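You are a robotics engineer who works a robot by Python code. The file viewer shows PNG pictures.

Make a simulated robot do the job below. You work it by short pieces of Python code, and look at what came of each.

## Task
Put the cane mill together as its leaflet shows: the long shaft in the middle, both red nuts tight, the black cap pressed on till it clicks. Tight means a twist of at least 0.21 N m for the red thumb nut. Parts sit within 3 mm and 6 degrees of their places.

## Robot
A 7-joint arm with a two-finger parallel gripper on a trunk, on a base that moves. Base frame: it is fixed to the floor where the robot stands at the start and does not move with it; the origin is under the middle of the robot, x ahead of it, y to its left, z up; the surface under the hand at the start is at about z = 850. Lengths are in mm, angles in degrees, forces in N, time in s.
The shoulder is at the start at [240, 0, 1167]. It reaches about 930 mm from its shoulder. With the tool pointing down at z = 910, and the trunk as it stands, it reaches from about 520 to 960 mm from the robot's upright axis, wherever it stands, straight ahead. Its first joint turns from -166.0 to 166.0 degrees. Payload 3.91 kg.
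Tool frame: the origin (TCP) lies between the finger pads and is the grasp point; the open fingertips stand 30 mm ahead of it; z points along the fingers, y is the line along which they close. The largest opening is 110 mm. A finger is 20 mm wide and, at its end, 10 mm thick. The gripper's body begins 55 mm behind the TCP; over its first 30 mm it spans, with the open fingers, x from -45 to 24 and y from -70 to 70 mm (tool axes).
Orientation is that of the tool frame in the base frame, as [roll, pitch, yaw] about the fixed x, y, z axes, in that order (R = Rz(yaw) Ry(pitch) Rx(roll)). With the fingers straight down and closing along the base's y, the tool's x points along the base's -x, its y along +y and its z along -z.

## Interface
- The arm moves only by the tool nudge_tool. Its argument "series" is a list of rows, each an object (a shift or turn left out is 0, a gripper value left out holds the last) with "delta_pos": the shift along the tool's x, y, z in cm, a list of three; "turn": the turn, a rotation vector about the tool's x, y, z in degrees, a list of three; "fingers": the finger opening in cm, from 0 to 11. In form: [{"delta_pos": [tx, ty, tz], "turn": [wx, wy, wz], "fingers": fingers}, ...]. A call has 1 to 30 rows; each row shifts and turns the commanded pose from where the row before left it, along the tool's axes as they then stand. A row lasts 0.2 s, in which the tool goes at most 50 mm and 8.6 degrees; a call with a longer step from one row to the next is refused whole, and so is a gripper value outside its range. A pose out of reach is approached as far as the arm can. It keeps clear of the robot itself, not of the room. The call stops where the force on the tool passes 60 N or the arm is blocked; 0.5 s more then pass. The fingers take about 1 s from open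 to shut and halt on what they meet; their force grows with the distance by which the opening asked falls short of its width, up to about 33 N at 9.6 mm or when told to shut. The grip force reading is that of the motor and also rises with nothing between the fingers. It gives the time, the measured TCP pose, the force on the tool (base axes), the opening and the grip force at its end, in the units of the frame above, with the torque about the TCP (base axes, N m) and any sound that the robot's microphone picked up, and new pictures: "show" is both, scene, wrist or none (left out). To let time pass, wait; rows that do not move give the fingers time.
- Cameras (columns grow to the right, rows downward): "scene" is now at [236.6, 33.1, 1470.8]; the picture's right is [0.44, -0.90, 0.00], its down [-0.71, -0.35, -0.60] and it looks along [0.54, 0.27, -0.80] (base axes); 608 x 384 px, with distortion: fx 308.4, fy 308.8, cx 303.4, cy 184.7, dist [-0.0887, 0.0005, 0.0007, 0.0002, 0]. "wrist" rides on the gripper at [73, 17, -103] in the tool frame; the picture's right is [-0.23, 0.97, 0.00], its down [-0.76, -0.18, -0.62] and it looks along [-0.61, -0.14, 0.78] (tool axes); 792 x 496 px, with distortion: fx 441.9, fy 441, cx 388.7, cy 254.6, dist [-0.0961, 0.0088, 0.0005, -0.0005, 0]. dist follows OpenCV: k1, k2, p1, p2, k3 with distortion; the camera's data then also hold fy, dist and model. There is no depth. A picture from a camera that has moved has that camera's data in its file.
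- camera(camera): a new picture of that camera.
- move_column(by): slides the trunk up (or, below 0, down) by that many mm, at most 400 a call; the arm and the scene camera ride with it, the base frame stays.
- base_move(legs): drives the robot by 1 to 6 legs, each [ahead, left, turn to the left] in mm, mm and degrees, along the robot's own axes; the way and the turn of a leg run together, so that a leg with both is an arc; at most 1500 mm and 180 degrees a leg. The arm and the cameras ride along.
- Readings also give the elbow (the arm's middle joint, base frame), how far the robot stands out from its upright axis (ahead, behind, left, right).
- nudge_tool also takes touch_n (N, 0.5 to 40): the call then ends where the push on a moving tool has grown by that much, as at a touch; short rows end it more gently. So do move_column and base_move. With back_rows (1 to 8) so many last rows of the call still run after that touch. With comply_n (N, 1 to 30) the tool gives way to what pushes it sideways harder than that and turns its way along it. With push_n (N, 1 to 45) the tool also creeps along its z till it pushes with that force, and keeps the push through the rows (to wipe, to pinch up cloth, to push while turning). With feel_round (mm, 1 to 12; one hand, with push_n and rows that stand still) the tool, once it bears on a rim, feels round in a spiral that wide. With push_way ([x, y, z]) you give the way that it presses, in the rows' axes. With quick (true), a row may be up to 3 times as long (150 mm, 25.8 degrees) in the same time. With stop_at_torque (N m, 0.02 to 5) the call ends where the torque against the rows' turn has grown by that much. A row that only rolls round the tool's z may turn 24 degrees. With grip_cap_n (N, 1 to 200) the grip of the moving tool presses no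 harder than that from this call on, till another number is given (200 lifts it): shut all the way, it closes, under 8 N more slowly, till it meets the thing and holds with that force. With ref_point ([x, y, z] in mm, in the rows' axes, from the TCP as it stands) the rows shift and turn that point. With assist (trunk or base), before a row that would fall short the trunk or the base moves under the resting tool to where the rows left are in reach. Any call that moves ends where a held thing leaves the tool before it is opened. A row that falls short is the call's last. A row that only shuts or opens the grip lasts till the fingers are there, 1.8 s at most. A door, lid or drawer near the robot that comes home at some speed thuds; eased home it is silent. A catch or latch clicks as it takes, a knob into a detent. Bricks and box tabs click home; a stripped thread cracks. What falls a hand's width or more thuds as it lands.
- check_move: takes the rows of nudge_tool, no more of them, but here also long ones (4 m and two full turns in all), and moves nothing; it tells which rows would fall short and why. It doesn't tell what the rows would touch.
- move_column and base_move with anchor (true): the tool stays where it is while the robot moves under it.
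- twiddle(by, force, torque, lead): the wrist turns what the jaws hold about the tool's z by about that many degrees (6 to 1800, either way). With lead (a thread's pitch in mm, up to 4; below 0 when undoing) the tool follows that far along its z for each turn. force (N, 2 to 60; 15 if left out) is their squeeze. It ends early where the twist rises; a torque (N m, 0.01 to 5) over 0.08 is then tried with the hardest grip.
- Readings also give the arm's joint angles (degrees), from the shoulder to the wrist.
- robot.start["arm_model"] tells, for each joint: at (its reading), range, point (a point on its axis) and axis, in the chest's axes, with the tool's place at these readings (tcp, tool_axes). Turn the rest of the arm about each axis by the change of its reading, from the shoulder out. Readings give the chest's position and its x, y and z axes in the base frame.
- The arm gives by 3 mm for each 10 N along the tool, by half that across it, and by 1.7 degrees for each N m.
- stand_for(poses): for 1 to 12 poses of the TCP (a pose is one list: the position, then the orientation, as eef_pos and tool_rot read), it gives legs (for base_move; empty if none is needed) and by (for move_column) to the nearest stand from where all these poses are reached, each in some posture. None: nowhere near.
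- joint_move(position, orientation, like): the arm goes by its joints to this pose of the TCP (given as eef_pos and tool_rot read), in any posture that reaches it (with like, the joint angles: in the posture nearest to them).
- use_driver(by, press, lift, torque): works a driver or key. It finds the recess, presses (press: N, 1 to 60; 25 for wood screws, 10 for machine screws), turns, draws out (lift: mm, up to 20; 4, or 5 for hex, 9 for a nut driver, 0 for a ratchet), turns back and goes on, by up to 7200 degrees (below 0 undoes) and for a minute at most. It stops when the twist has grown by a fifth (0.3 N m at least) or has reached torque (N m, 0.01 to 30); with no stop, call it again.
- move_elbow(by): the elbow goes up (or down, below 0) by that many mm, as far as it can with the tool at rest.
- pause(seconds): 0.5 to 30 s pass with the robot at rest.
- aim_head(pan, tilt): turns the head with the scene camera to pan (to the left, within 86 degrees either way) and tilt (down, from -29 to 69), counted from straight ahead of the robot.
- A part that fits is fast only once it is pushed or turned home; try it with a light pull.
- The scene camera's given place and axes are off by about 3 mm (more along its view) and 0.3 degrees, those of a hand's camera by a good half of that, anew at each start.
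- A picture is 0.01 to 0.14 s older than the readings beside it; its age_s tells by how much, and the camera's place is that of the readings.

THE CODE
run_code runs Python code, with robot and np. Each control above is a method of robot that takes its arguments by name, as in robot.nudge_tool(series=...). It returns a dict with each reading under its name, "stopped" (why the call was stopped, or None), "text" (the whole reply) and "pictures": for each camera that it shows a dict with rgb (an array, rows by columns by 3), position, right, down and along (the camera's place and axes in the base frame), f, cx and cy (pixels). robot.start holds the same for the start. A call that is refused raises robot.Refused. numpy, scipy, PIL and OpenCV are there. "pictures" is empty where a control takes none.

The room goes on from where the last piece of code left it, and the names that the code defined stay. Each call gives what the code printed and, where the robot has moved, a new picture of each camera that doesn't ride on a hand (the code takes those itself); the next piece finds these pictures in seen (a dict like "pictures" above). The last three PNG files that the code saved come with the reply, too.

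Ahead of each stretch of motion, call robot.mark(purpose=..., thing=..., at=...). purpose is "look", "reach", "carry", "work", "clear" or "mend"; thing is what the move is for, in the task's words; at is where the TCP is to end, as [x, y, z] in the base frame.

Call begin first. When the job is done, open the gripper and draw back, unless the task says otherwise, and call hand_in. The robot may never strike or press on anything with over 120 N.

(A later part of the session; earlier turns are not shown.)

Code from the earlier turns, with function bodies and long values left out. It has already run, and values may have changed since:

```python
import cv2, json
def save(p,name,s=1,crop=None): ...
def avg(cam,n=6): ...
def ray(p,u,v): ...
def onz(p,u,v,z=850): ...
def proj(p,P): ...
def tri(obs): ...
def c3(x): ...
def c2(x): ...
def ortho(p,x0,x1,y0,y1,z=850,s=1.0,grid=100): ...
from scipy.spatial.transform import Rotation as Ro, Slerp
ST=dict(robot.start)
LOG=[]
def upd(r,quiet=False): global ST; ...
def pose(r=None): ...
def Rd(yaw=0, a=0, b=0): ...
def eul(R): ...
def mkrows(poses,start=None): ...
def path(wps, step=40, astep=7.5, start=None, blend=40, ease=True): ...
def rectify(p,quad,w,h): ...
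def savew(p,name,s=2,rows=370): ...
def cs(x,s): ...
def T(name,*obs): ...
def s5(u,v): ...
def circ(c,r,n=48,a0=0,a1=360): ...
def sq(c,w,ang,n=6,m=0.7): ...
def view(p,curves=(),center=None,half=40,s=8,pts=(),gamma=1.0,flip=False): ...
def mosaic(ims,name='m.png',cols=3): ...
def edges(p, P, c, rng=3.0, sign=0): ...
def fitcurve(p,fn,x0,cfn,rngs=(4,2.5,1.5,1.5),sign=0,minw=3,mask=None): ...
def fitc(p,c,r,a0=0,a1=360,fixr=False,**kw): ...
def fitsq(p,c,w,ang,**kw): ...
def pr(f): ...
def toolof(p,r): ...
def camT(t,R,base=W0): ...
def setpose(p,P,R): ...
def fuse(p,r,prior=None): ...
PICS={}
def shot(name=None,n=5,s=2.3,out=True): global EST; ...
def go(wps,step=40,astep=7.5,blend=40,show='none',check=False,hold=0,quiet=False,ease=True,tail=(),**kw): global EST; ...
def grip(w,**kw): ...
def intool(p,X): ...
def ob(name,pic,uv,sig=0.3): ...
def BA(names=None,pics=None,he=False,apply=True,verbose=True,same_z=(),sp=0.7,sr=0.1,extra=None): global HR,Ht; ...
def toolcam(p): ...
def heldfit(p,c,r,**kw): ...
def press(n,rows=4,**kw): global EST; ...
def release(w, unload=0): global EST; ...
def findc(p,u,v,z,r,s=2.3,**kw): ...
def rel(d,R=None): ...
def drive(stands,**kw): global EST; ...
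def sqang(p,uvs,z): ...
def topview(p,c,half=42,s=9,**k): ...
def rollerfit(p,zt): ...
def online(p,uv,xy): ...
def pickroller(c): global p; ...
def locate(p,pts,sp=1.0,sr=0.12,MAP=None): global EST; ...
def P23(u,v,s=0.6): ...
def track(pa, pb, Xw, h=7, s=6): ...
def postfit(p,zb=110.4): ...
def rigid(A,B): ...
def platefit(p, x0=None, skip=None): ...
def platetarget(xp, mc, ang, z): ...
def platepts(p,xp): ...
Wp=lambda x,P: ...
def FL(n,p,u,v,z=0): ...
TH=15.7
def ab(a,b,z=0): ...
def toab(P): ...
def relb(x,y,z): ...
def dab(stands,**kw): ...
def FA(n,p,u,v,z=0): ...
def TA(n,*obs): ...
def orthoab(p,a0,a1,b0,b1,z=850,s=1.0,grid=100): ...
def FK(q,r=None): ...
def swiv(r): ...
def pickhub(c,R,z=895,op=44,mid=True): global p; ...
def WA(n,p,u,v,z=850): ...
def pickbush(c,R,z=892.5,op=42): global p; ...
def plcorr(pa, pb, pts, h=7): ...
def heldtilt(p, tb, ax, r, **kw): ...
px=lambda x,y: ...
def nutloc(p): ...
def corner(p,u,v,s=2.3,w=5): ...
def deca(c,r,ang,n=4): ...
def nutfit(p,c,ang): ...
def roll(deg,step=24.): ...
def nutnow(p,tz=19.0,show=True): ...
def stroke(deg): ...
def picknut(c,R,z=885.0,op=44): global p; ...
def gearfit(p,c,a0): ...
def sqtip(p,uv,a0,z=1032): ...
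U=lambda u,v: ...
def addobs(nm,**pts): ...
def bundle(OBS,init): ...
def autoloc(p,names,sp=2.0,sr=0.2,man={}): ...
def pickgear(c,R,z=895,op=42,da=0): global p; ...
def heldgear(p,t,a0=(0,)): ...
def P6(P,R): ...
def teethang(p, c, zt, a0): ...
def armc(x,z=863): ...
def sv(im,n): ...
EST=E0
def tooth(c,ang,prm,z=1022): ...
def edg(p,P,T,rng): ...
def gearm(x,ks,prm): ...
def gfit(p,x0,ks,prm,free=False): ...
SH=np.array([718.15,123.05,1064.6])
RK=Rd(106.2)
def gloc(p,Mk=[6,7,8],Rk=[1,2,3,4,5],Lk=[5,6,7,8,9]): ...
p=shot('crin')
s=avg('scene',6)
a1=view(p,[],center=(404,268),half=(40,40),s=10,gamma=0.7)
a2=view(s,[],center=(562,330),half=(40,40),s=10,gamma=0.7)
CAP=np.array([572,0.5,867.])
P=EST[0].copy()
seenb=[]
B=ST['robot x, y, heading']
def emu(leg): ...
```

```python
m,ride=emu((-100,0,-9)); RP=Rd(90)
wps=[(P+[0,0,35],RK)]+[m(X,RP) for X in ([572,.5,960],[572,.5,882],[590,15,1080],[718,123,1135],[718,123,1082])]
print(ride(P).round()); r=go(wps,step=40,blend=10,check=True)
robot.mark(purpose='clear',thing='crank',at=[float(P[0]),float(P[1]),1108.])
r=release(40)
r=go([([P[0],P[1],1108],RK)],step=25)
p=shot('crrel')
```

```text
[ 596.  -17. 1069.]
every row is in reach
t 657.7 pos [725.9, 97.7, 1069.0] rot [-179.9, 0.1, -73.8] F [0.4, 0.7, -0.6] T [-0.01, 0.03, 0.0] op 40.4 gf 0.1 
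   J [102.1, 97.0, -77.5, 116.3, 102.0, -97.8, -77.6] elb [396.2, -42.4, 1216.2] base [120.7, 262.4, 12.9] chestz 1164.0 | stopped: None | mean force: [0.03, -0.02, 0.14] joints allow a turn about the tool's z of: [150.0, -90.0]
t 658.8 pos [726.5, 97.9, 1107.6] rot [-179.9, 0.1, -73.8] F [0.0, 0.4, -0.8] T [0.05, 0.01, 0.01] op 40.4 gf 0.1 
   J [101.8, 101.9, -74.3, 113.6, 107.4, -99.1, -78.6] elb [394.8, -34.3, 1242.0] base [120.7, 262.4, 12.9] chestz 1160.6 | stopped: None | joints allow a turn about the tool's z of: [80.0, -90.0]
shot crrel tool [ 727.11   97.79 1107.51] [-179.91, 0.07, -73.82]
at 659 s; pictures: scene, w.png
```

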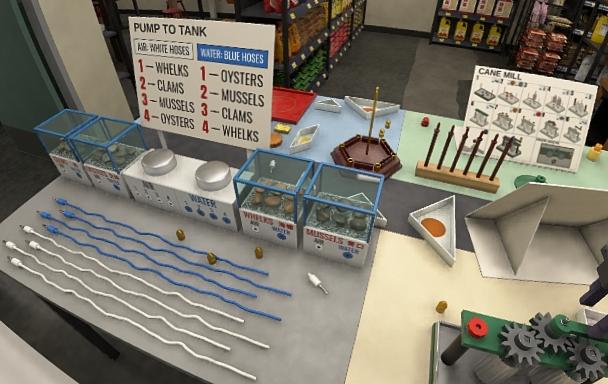

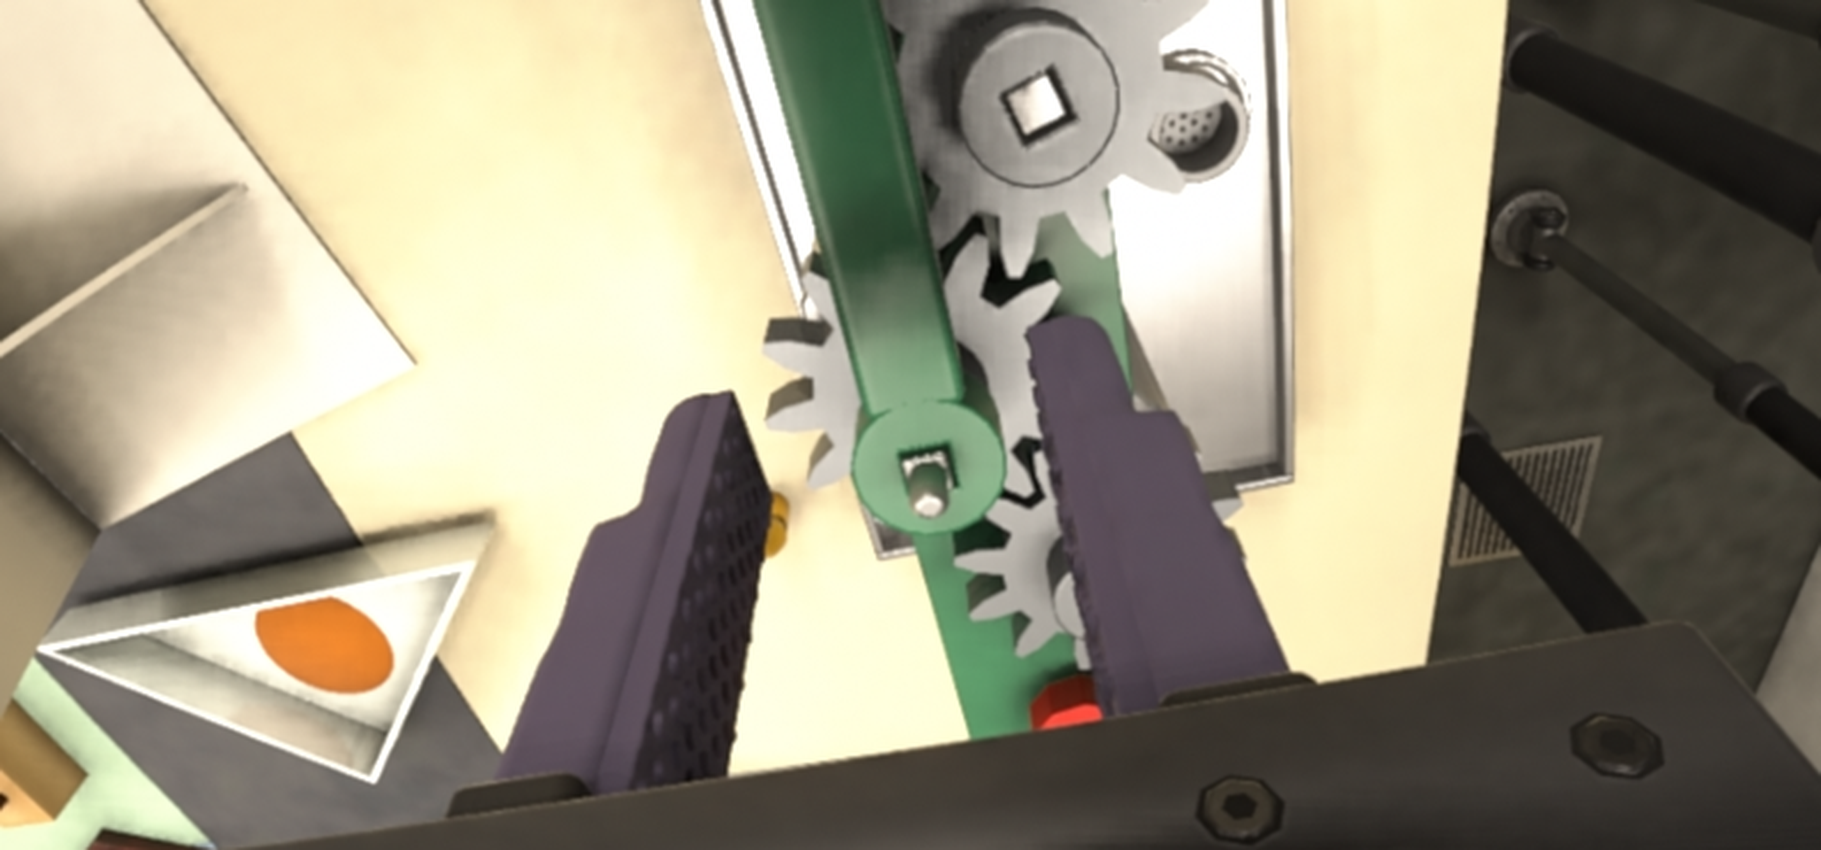

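```python
gloc(p,Mk=[7,8,10,11,0],Rk=[1,2,3,4,5],Lk=[10,11,0,1])
fh=fitc(p,[718.15,123.05,1052.2],14,a0=-30,a1=240); print('crank hub',fh['c'].round(2),round(fh['r'],2),fh['n'])
sv(view(p,[circ(fh['c'],fh['r']),circ(SH,1.8,12),circ(SH-[0,0,1.5],3.3,16)],center=fh['c'],half=(42,42),s=10),'a.png')
robot.mark(purpose='reach',thing='black cap',at=[572.,0.5,882.])
r=upd(robot.base_move(legs=[[-100,0,-9]])); EST=pose(r)
p=shot('cap0')
```

```text
[719.31 122.79  16.36] 33 45 0.13
[705.74  63.07  32.78] 36 45 0.23
[675.48 164.02   3.31] 29 36 0.14
locate [-1.45 -0.08  0.95 -0.02  0.05 -0.43] {'M': [-0.1, 0.1], 'R': [0.3, -0.1], 'L': [-0.3, 0.0]}
crank hub [ 718.03  123.36 1052.2 ] 14.22 45
t 660.2 pos [592.8, -9.2, 1106.9] rot [-179.9, 0.1, -83.1] F [-0.5, 0.9, -0.4] T [0.01, 0.01, 0.03] op 40.4 gf 0.1 
   J [101.8, 101.9, -74.3, 113.7, 107.4, -99.1, -78.6] elb [244.9, -87.6, 1245.5] base [23.6, 246.3, 3.4] chestz 1162.1 | stopped: None | 
shot cap0 tool [ 593.45   -9.24 1107.21] [-179.88, 0.05, -83.03]
at 660 s; pictures: scene, a.png, w.png
```

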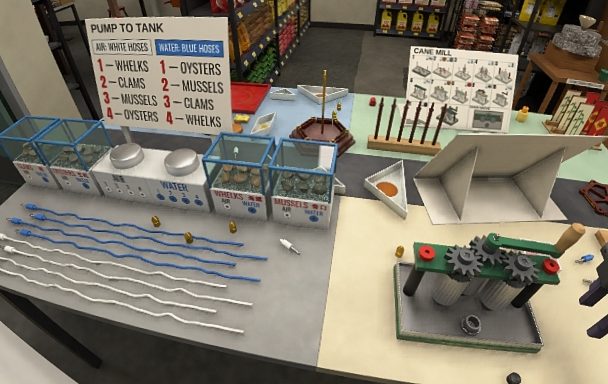

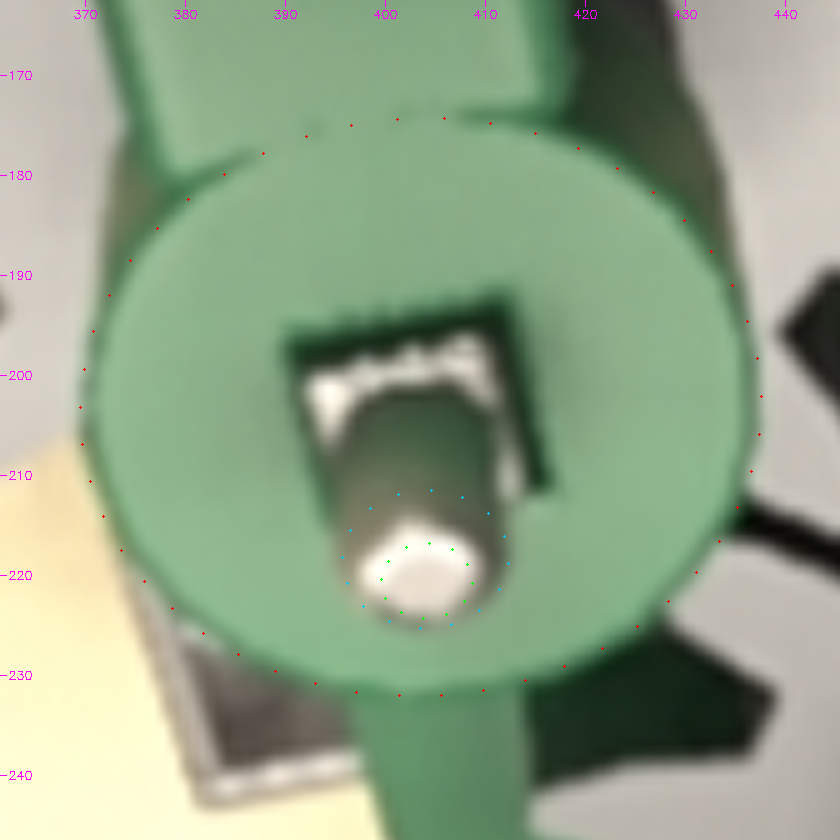

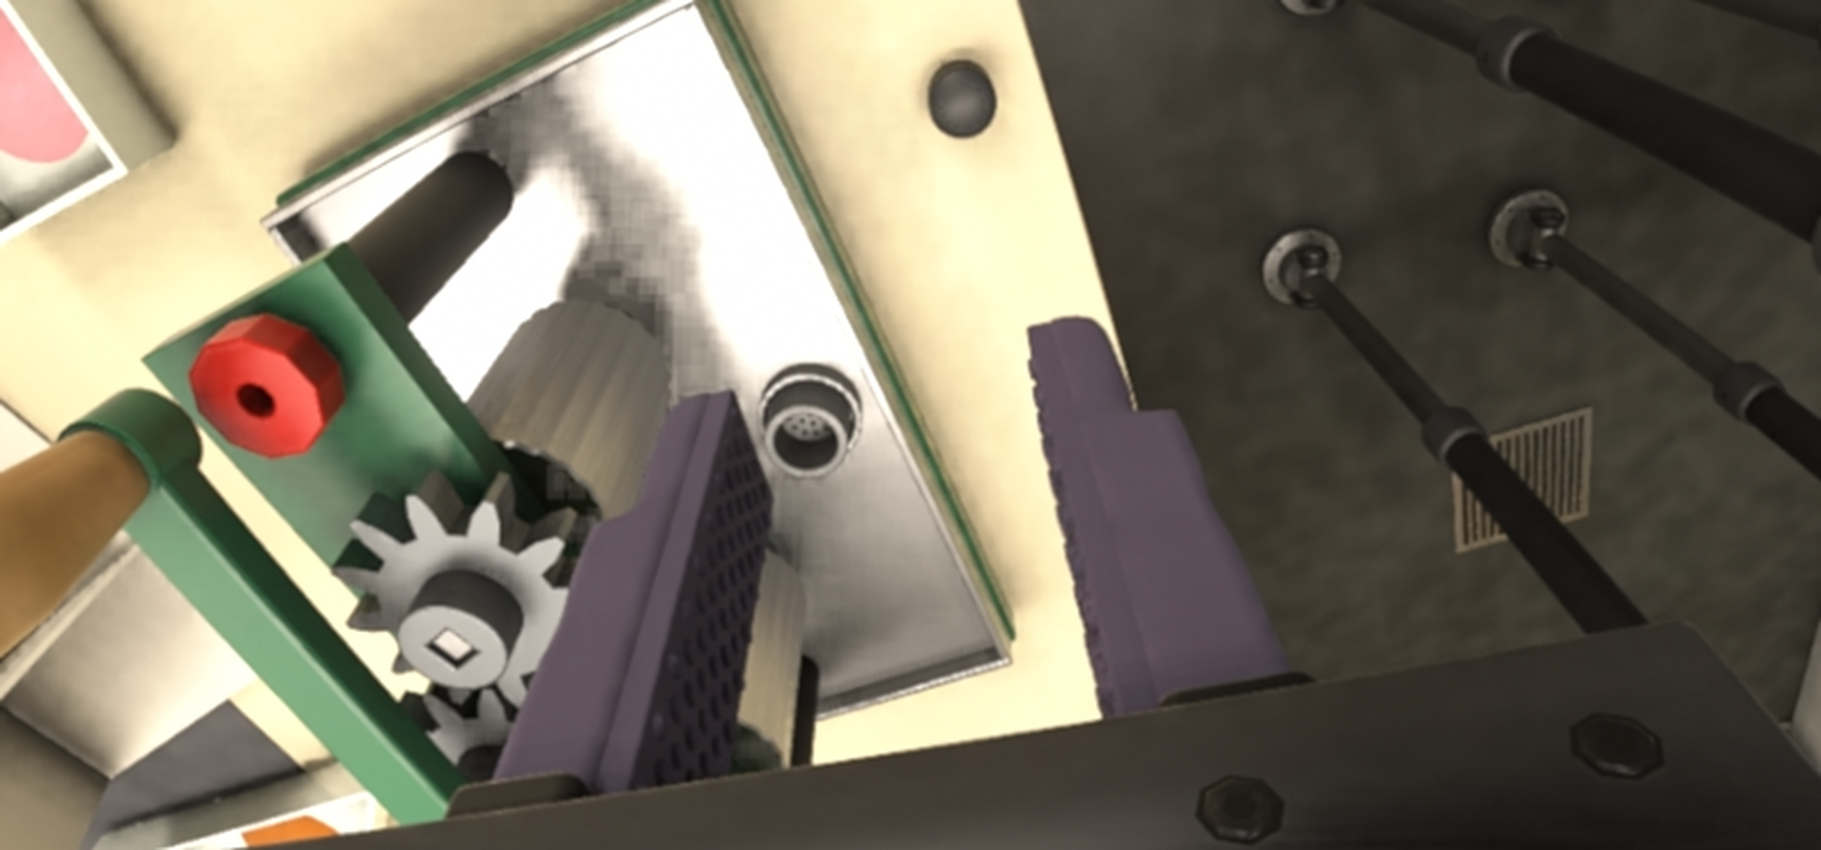

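```python
autoloc(p,['nR'],man={'cFR':(346,242),'cBR':(143,358)})
c=onz(p,*U(962,103),862); print(c)
cands=[]
for k,q in PICS.items():
    uv=proj(q,c); d=(c-np.array(q['position']))@np.array(q['along'])
    if d>0 and 20<uv[0]<q['rgb'].shape[1]-20 and 15<uv[1]<q['rgb'].shape[0]-15:
        v=c-np.array(q['position']); cands.append((k,round(d),round(np.degrees(np.arctan2(np.hypot(*v[:2]),-v[2]))),uv.round().tolist()))
print(cands)
ims=[]
sel=sorted(cands,key=lambda t:t[1])[:11]+[c_ for c_ in cands if c_[0]=='cap0']
for k,d,an,uv in sel[:12]:
    q=PICS[k]; im=view(q,[],center=uv,half=(32,32),s=6,gamma=0.6); cv2.putText(im,f'{k} {d} {an}',(10,375),0,0.6,(255,0,0),2); ims.append(im)
while len(ims)%4: ims.append(ims[0]*0)
sv(np.vstack([np.hstack(ims[i:i+4]) for i in range(0,len(ims),4)]),'a.png')
```

```text
locate [ 3.31  2.45 -2.76 -0.03  0.02  0.06] {'cFR': [-7.9, 5.5], 'cBR': [-0.0, -0.5], 'nR': [1.7, -0.8]}
locate [ 3.32  2.45 -2.77 -0.03  0.03  0.06] {'cFR': [-7.9, 5.5], 'cBR': [-0.0, -0.5], 'nR': [1.7, -0.8]}
[ 5.75895578e+02 -4.00305837e-01  8.62000000e+02]
[('W0', 471, 47, [101.0, 227.0]), ('b2over', 398, 69, [39.0, 436.0]), ('b2sock', 224, 46, [42.0, 164.0]), ('b2low', 209, 51, [21.0, 215.0]), ('plmill', 398, 39, [173.0, 187.0]), ('pl1', 386, 33, [234.0, 174.0]), ('pl2', 336, 39, [212.0, 211.0]), ('pl3', 323, 40, [203.0, 221.0]), ('pl4', 323, 41, [204.0, 214.0]), ('pl5', 324, 41, [204.0, 214.0]), ('pl6', 323, 42, [208.0, 218.0]), ('pldone', 397, 33, [239.0, 168.0]), ('travel', 691, 50, [323.0, 335.0]), ('g3patch', 532, 71, [761.0, 456.0]), ('f2over', 802, 78, [525.0, 466.0]), ('f2patch', 554, 76, [706.0, 408.0]), ('f2down', 515, 81, [726.0, 454.0]), ('n2t1', 354, 39, [318.0, 249.0]), ('n2t2', 347, 39, [286.0, 247.0]), ('n2t3', 337, 39, [526.0, 228.0]), ('n2t5', 322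, 38, [221.0, 209.0]), ('n1t1', 411, 49, [312.0, 329.0]), ('n1s0', 410, 49, [314.0, 331.0]), ('n1s1', 411, 49, [315.0, 331.0]), ('n1s2', 408, 49, [314.0, 332.0]), ('n1s3', 408, 49, [313.0, 332.0]), ('cap0', 316, 13, [418.0, 45.0])]
at 660 s; pictures: a.png
```

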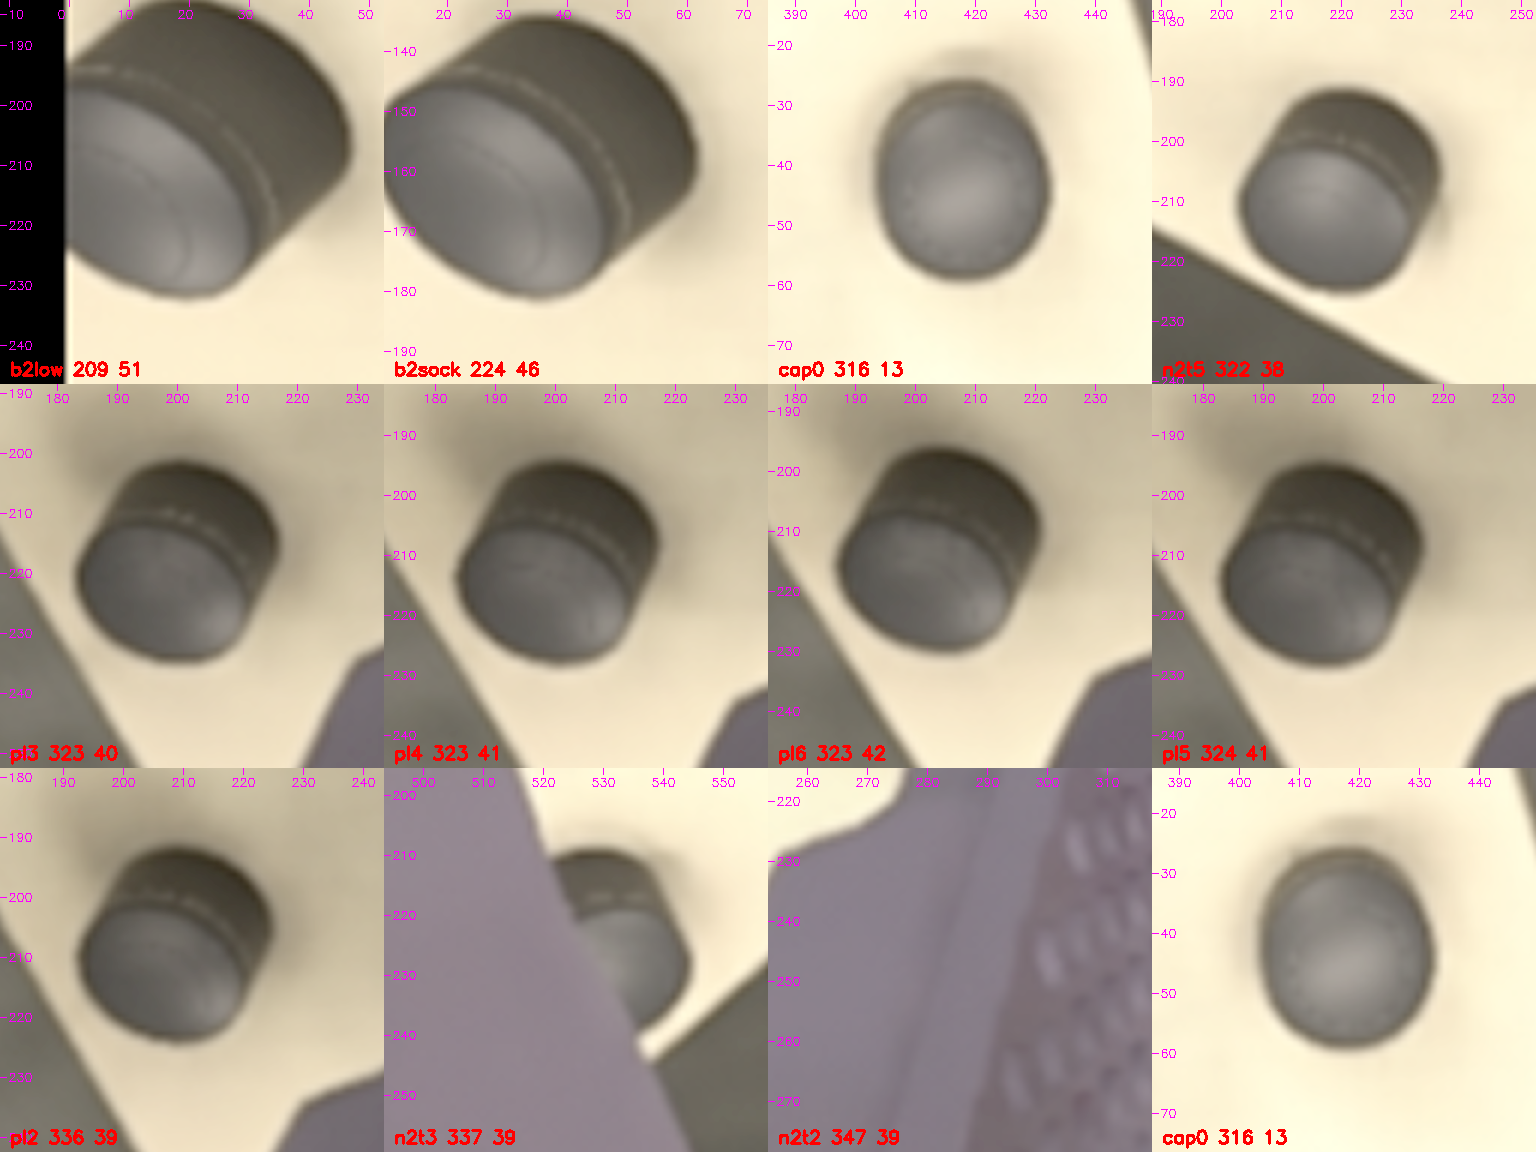

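```python
P0,R0_=pose(); setpose(p,P0,R0_)
autoloc(p,['nR'],man={'cFR':(329,253),'cBR':(143,358)})
for k,ctr in (('b2sock',(26,164)),('pl3',(197,223.5)),('pl6',(201.5,219.5)),('n2t5',(217.5,213)),('pl2',(206.5,213))):
    q=PICS[k]; c0=onz(q,*ctr,864)
    ft=fitc(q,c0,10,rngs=(4,3,2,1.5))
    d=np.array(q['position'])-ft['c']; az=np.degrees(np.arctan2(d[1],d[0]))
    fn=lambda x:circ([ft['c'][0],ft['c'][1],x[0]],ft['r'],24,az-55,az+55)
    x,res,n,e=fitcurve(q,fn,[850.],lambda x:[ft['c'][0],ft['c'][1],x[0]],rngs=(4,3,2,1.5))
    print(k,'r',round(ft['r'],2),ft['c'].round(2),ft['n'],'h',(864-x[0]).round(2),n,round(res,2))
ft=fitc(p,onz(p,417.6,44.5,864),10); print(ft['c'],ft['r'],ft['n'],EST[0])
```

```text
locate [ 2.48  1.82 -1.14 -0.02 -0.02  0.06] {'cFR': [-1.4, 1.3], 'cBR': [-0.2, -0.1], 'nR': [1.1, -0.7]}
locate [ 2.48  1.82 -1.13 -0.02 -0.02  0.06] {'cFR': [-1.4, 1.3], 'cBR': [-0.2, -0.1], 'nR': [1.1, -0.7]}
b2sock r 10.76 [570.01  -4.78 864.  ] 44 h 15.43 24 0.06
pl3 r 10.55 [571.78  -2.09 864.  ] 45 h 15.26 24 0.0
pl6 r 10.6 [571.43  -0.92 864.  ] 45 h 15.38 24 0.12
n2t5 r 10.61 [ 5.7164e+02 -6.6000e-01  8.6400e+02] 44 h 15.32 24 0.01
pl2 r 10.48 [571.46  -1.61 864.  ] 44 h 15.55 24 0.12
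[ 5.74373621e+02 -7.61288440e-01  8.64000000e+02] 10.857716711927955 37 [ 595.27861477   -7.37722823 1105.7663159 ]
at 660 s; pictures: none, as the robot has not moved
```

```python
CAP=np.array([573.8,-0.9,865.4]); RP=Rd(97)
r=go([([CAP[0]+3,CAP[1]-1,1010],RP,42),([CAP[0],CAP[1],925],RP,42)],step=42,blend=40)
p=shot('capover')
ft=fitc(p,CAP,10.8,rngs=(8,5,3,1.5)); print(ft['c'],ft['r'],ft['n'],ft['res'],intool(p,ft['c']))
sv(view(p,[circ(ft['c'],ft['r']),circ(ft['c']-[0,0,15.4],ft['r'])],center=ft['c']-[0,0,6],half=(45,45),s=9,gamma=0.6),'a.png')
```

```text
t 662.4 pos [572.2, -2.0, 927.0] rot [-179.9, 0.0, -83.0] F [-0.8, 0.3, -0.1] T [0.01, -0.01, 0.01] op 42.2 gf 0.1 
   J [105.5, 88.2, -95.2, 122.4, 85.7, -86.5, -76.3] elb [223.8, -97.0, 1154.1] base [23.1, 246.3, 3.4] chestz 1169.4 | stopped: None | joints allow a turn about the tool's z of: [250.0, -90.0]
shot capover tool [573.05  -2.22 926.59] [-179.9, -0.01, -83.0]
[573.29971614  -1.07305846 865.4       ] 10.939750103951022 40 0.11760135227086177 [-1.11369733 -0.28355433 61.18670106]
at 662 s; pictures: scene, w.png, a.png
```

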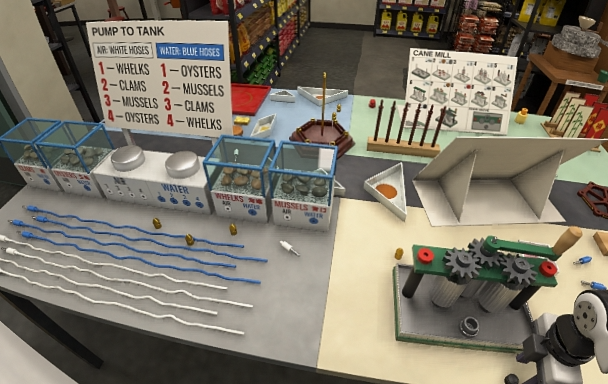

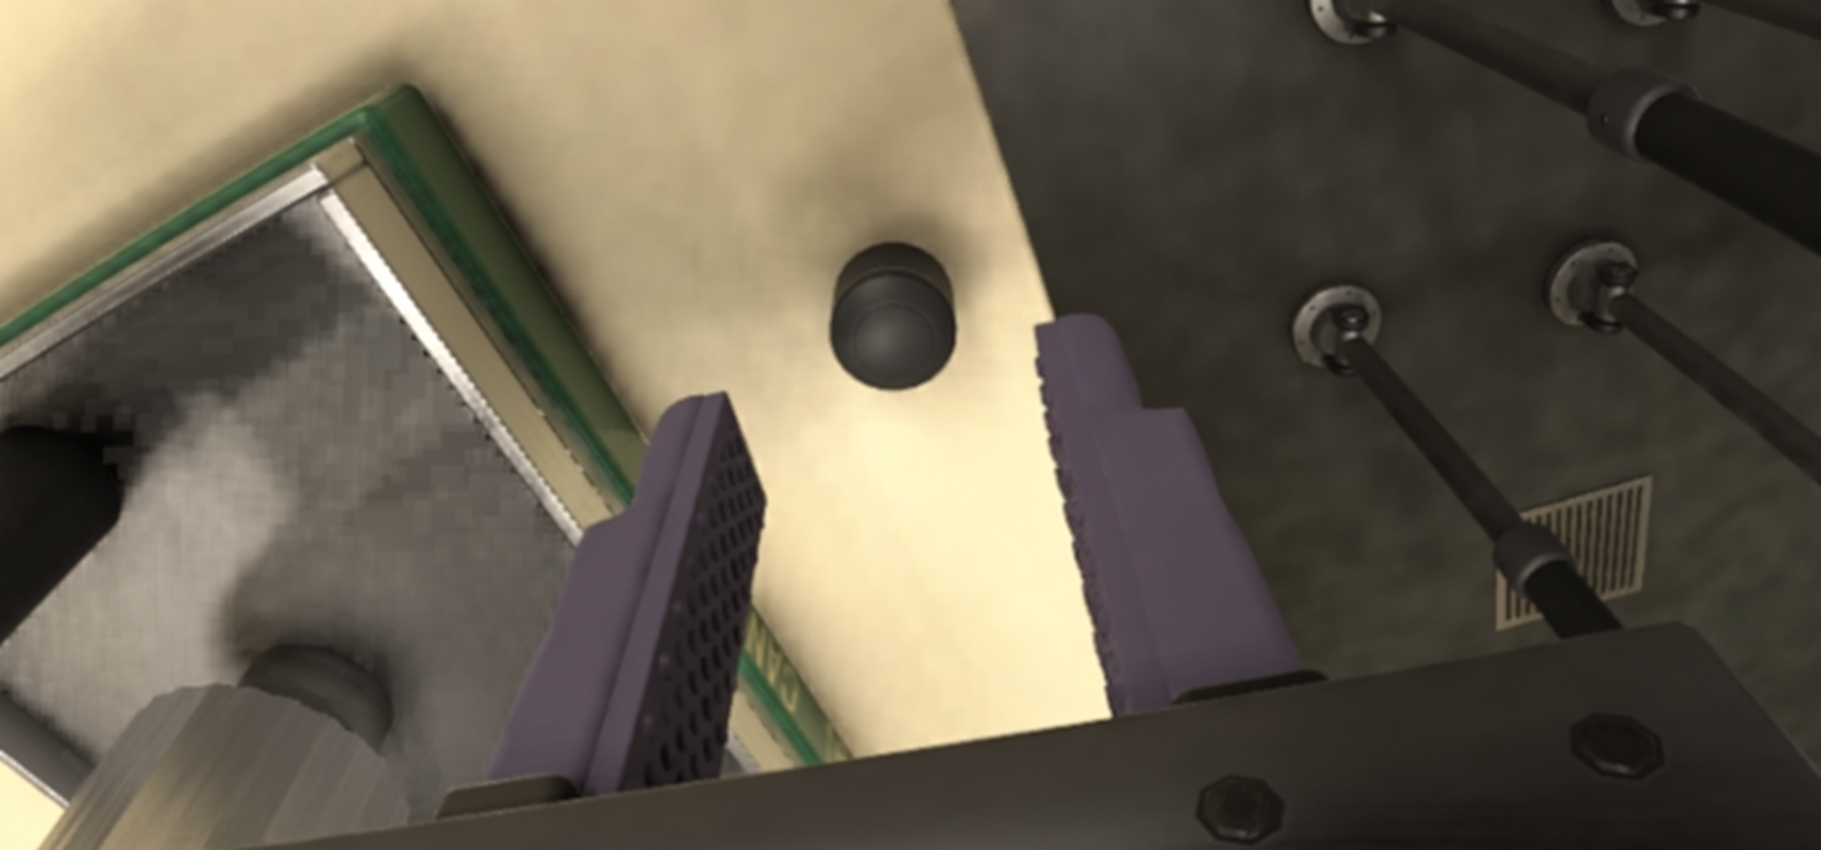

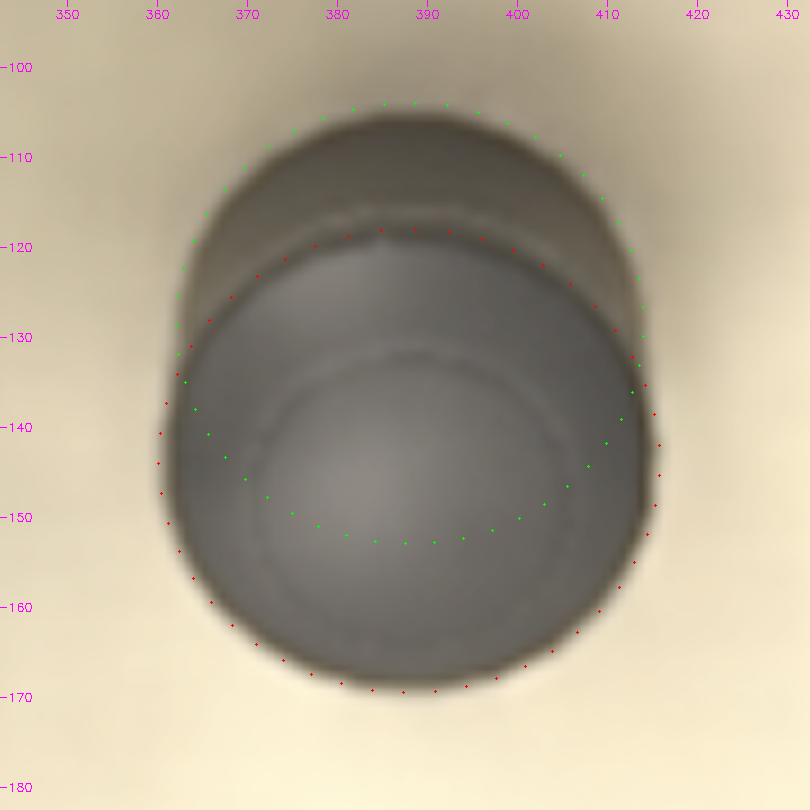

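```python
CAP=ft['c'].copy()
r=go([([CAP[0],CAP[1],895],RP,36),([CAP[0],CAP[1],883.6],RP,36)],step=14,blend=8,touch_n=15)
p=shot('cappre')
ft=fitc(p,CAP,10.9,rngs=(6,4,2,1.5)); print(ft['c'],ft['r'],ft['n'],ft['res'],intool(p,ft['c']))
sv(view(p,[circ(ft['c'],ft['r']),circ(ft['c']-[0,0,15.4],ft['r'])],center=ft['c']-[0,0,6],half=(55,55),s=8,gamma=0.6),'a.png')
```

```text
t 664.5 pos [573.6, -1.7, 884.2] rot [-179.9, 0.0, -83.0] F [0.8, 0.5, -0.3] T [0.0, -0.01, -0.02] op 36.1 gf 0.0 
   J [105.0, 85.8, -100.4, 121.3, 81.0, -83.2, -76.2] elb [226.2, -96.2, 1137.3] base [23.1, 246.3, 3.4] chestz 1168.6 | stopped: None | joints allow a turn about the tool's z of: [260.0, -90.0]
shot cappre tool [573.99  -2.22 883.68] [-179.87, -0.01, -82.94]
[573.67462585  -2.13875953 865.4       ] 10.933306168418413 40 0.11369712601915834 [-0.12335546  0.35024375 18.28292842]
at 665 s; pictures: scene, w.png, a.png
```

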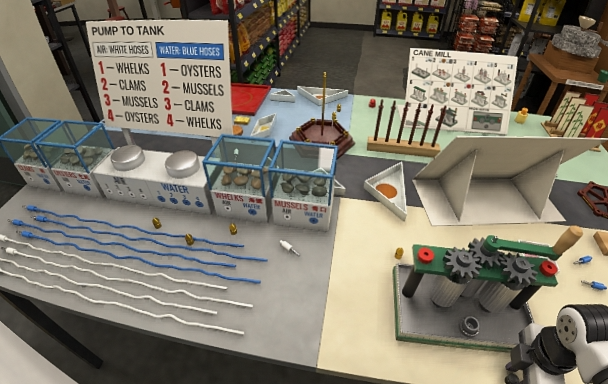

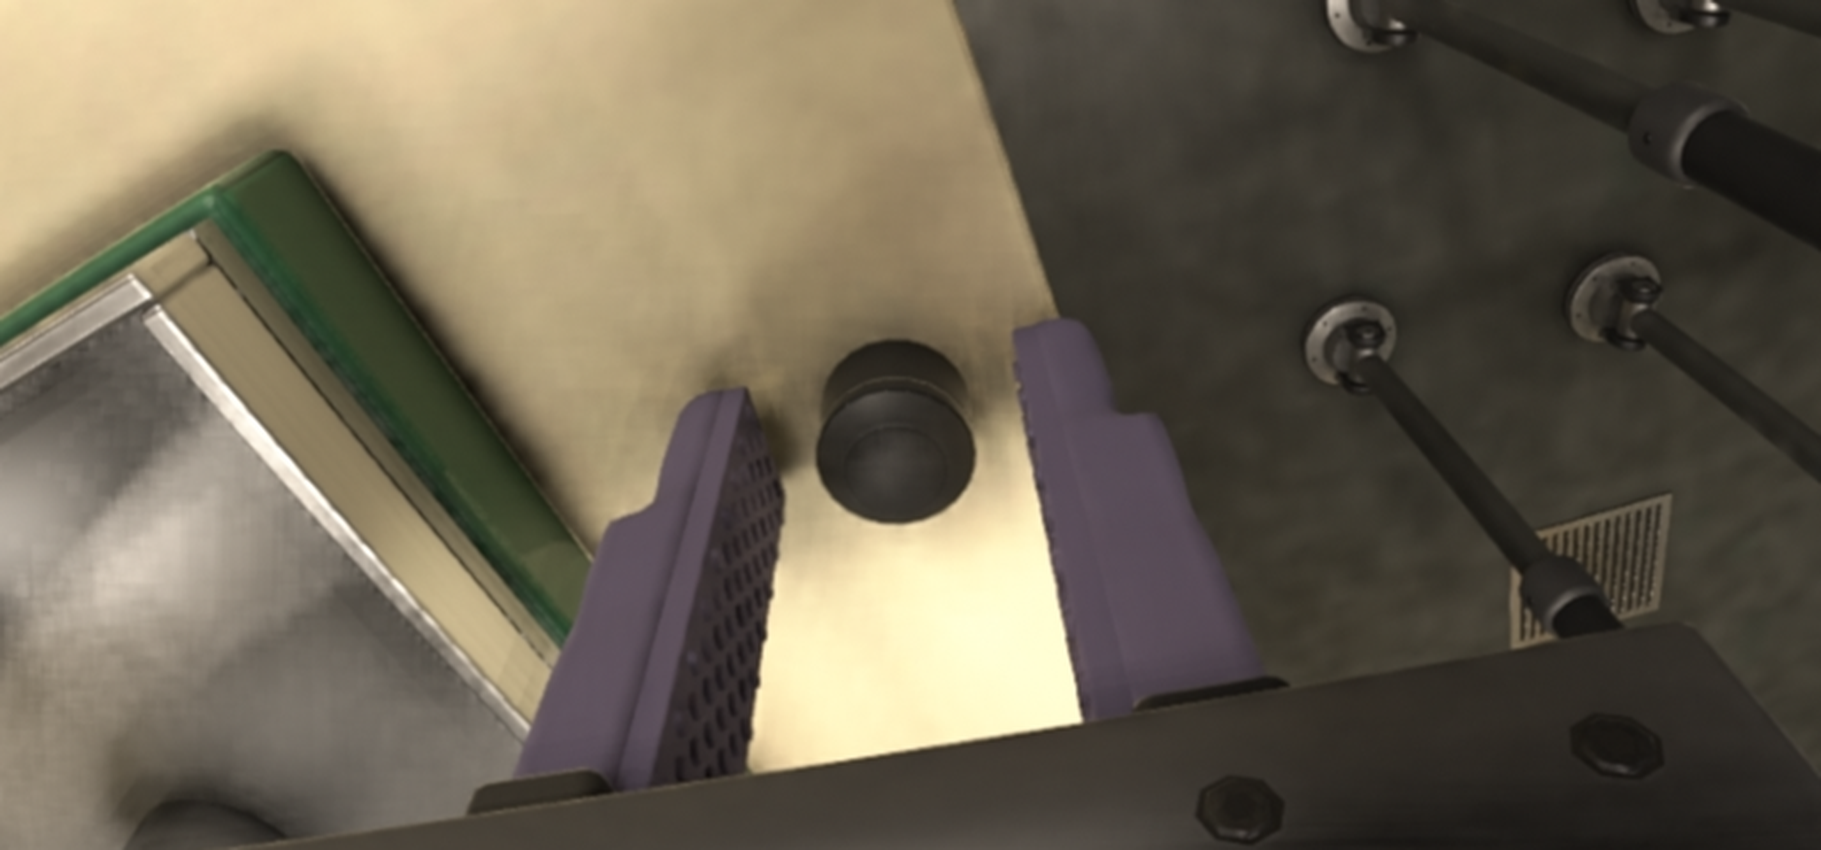

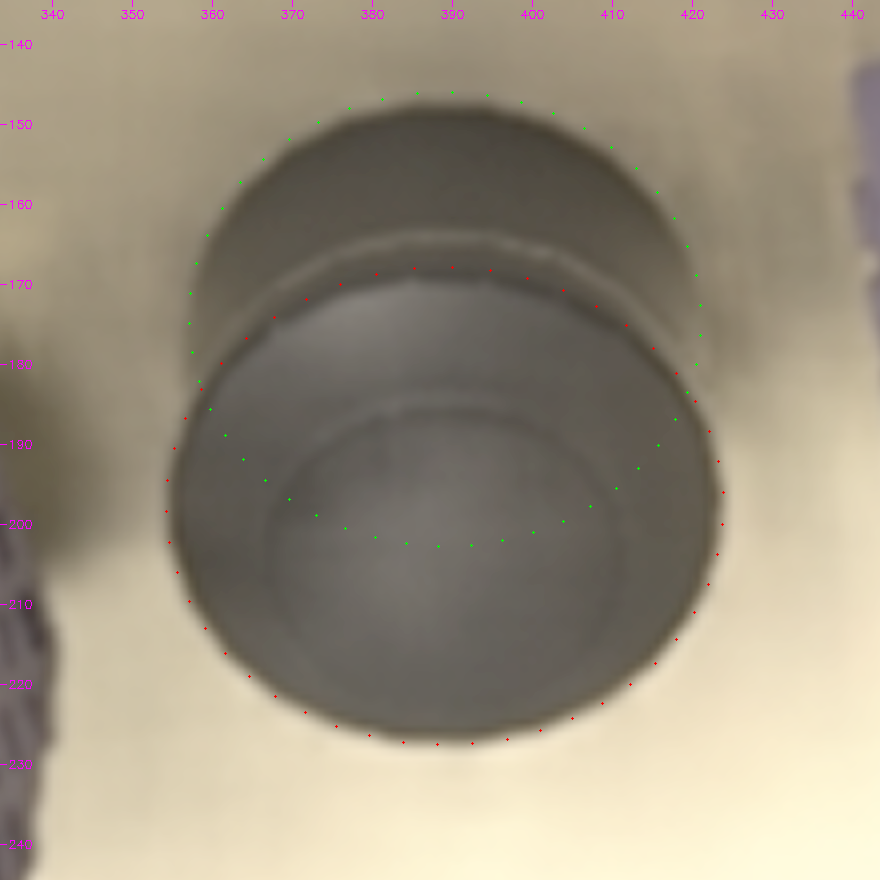

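```python
az=97+180
fb=fitc(p,[ft['c'][0],ft['c'][1],850],10.8,a0=az-13-80,a1=az+13+80,rngs=(3,2,1.5)); print('foot',fb['c'].round(2),round(fb['r'],2),fb['n'],intool(p,fb['c']).round(2))
fb=fitc(p,[ft['c'][0],ft['c'][1],850],10.85,a0=az-70,a1=az+80,fixr=True,rngs=(3,2,1.5)); print('foot',fb['c'].round(2),round(fb['r'],2),fb['n'],intool(p,fb['c']).round(2))
r=grip(0)
p=shot('capgrip')
fh,q=heldfit(p,[-0.1,0.2,18.3],10.9,rngs=(3,2,1.5)); print(fh['t'].round(2),fh['r'],fh['n'],fh['res'])
sv(view(q,[circ(fh['c'],fh['r']),circ(fh['c']-[0,0,15.0],10.85)],center=fh['c']-[0,0,6],half=(55,55),s=8,gamma=0.6),'a.png')
```

```text
foot [573.78  -1.61 850.  ] 11.0 48 [-0.64  0.22 33.68]
foot [573.8  -1.8 850. ] 10.85 48 [-0.45  0.22 33.68]
t 665.3 pos [573.6, -1.7, 884.2] rot [-179.9, 0.0, -83.0] F [0.1, 0.4, -0.7] T [-0.02, 0.0, 0.03] op 20.5 gf 33.8 
   J [105.0, 85.8, -100.4, 121.3, 81.0, -83.2, -76.2] elb [226.2, -96.2, 1137.3] base [23.1, 246.3, 3.4] chestz 1168.6 | stopped: None | mean force: [0.04, 0.14, -0.03] joints allow a turn about the tool's z of: [260.0, -90.0]
shot capgrip tool [574.2   -2.54 883.68] [-179.86, -0.01, -82.94]
[-0.59 -0.06 18.3 ] 10.679022064600348 41 0.18566800487191507
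at 665 s; pictures: scene, w.png, a.png
```

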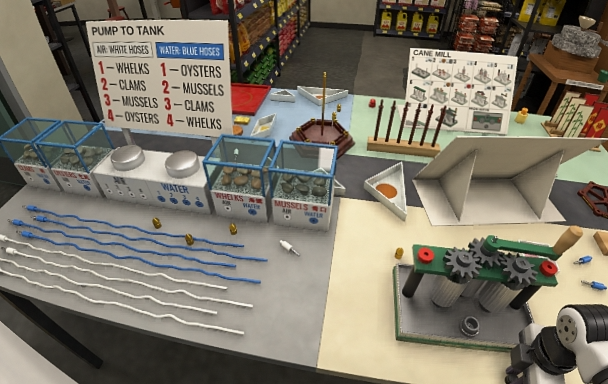

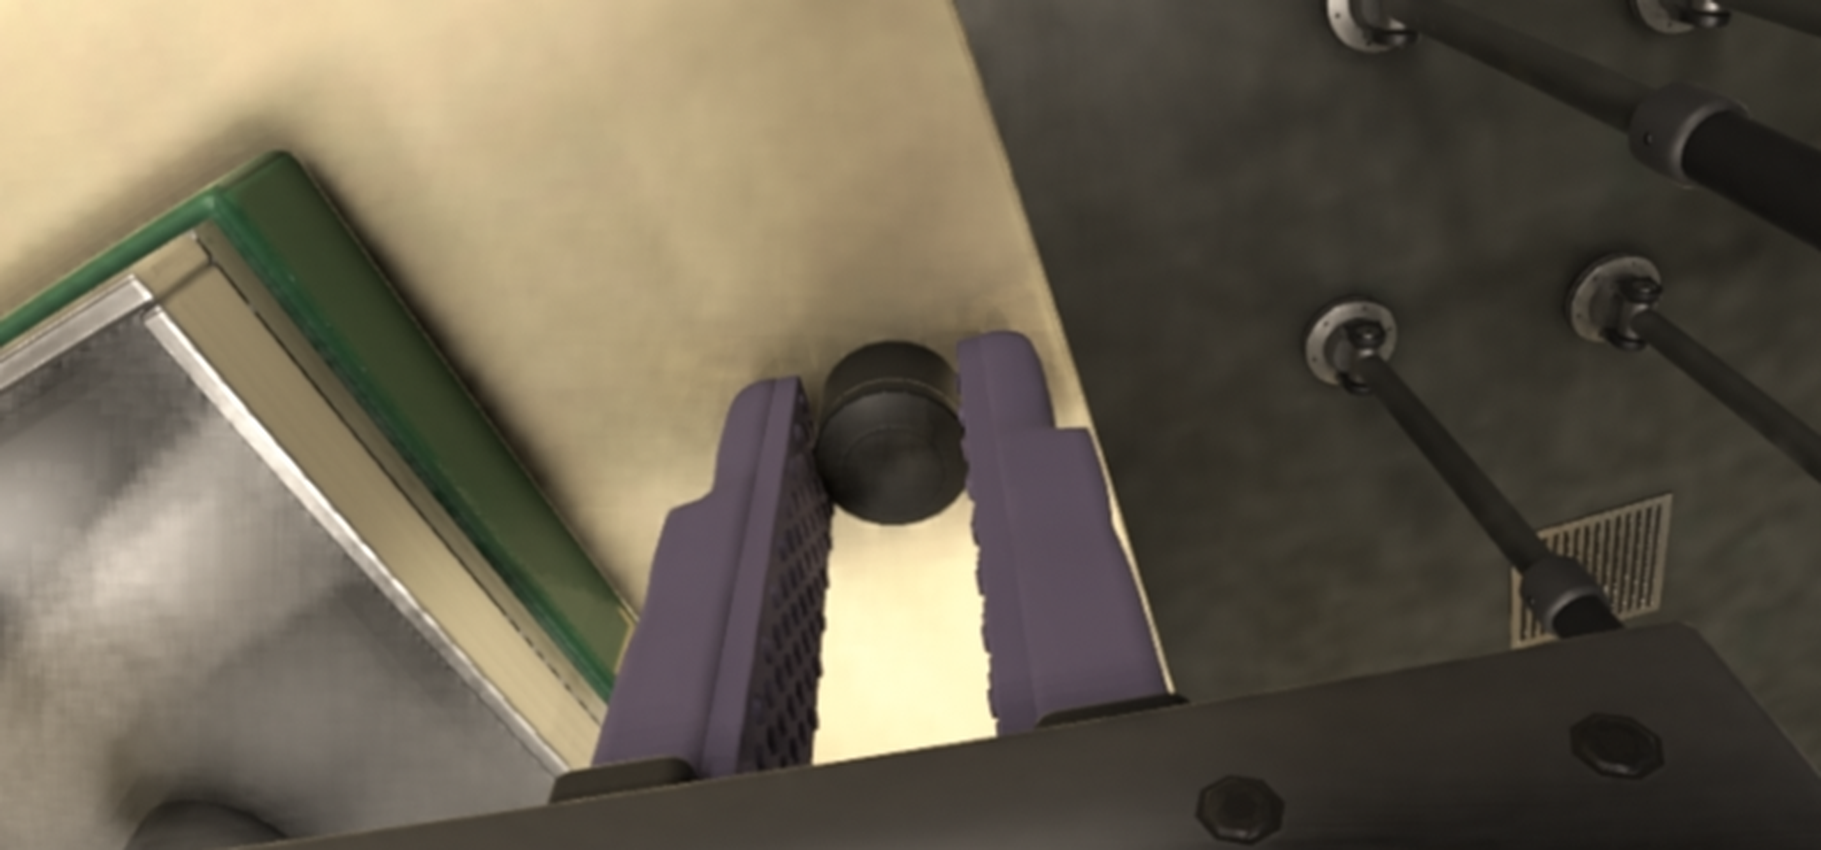

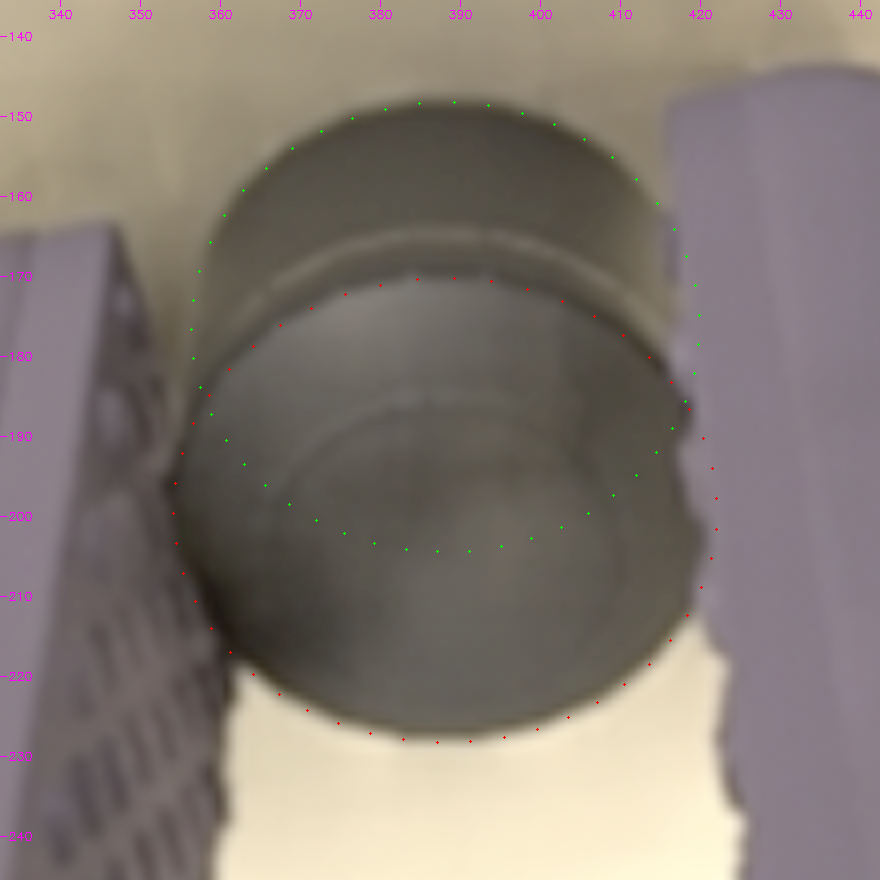

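```python
CT=np.array([-0.7,-0.1,33.7])
P=EST[0].copy(); RQ=Rd(97)
TQ=SH-RQ.apply(CT)
wps=[([P[0],P[1],960],RQ),([612,32,1120],RQ),([TQ[0]-12,TQ[1]-10,1134],RQ),([TQ[0],TQ[1],1127],RQ)]
r=go(wps,step=42,blend=60,check=True)
if 'every row' in r['text']:
    robot.mark(purpose='carry',thing='black cap',at=[float(TQ[0]),float(TQ[1]),1092.])
    r=go(wps,step=42,blend=60)
    p=shot('cappeg')
```

```text
every row is in reach
t 668.0 pos [716.7, 124.2, 1127.2] rot [179.7, -0.2, -83.0] F [0.6, -0.1, -0.5] T [0.0, 0.01, 0.0] op 20.5 gf 32.9 
   J [74.5, 106.8, -78.5, 103.0, 109.1, -97.3, -62.2] elb [406.6, -51.4, 1279.1] base [23.1, 246.3, 3.4] chestz 1166.4 | stopped: None | joints allow a turn about the tool's z of: [80.0, -110.0]
shot cappeg tool [ 717.51  123.58 1127.32] [179.74, -0.2, -83.03]
at 668 s; pictures: scene, w.png
```

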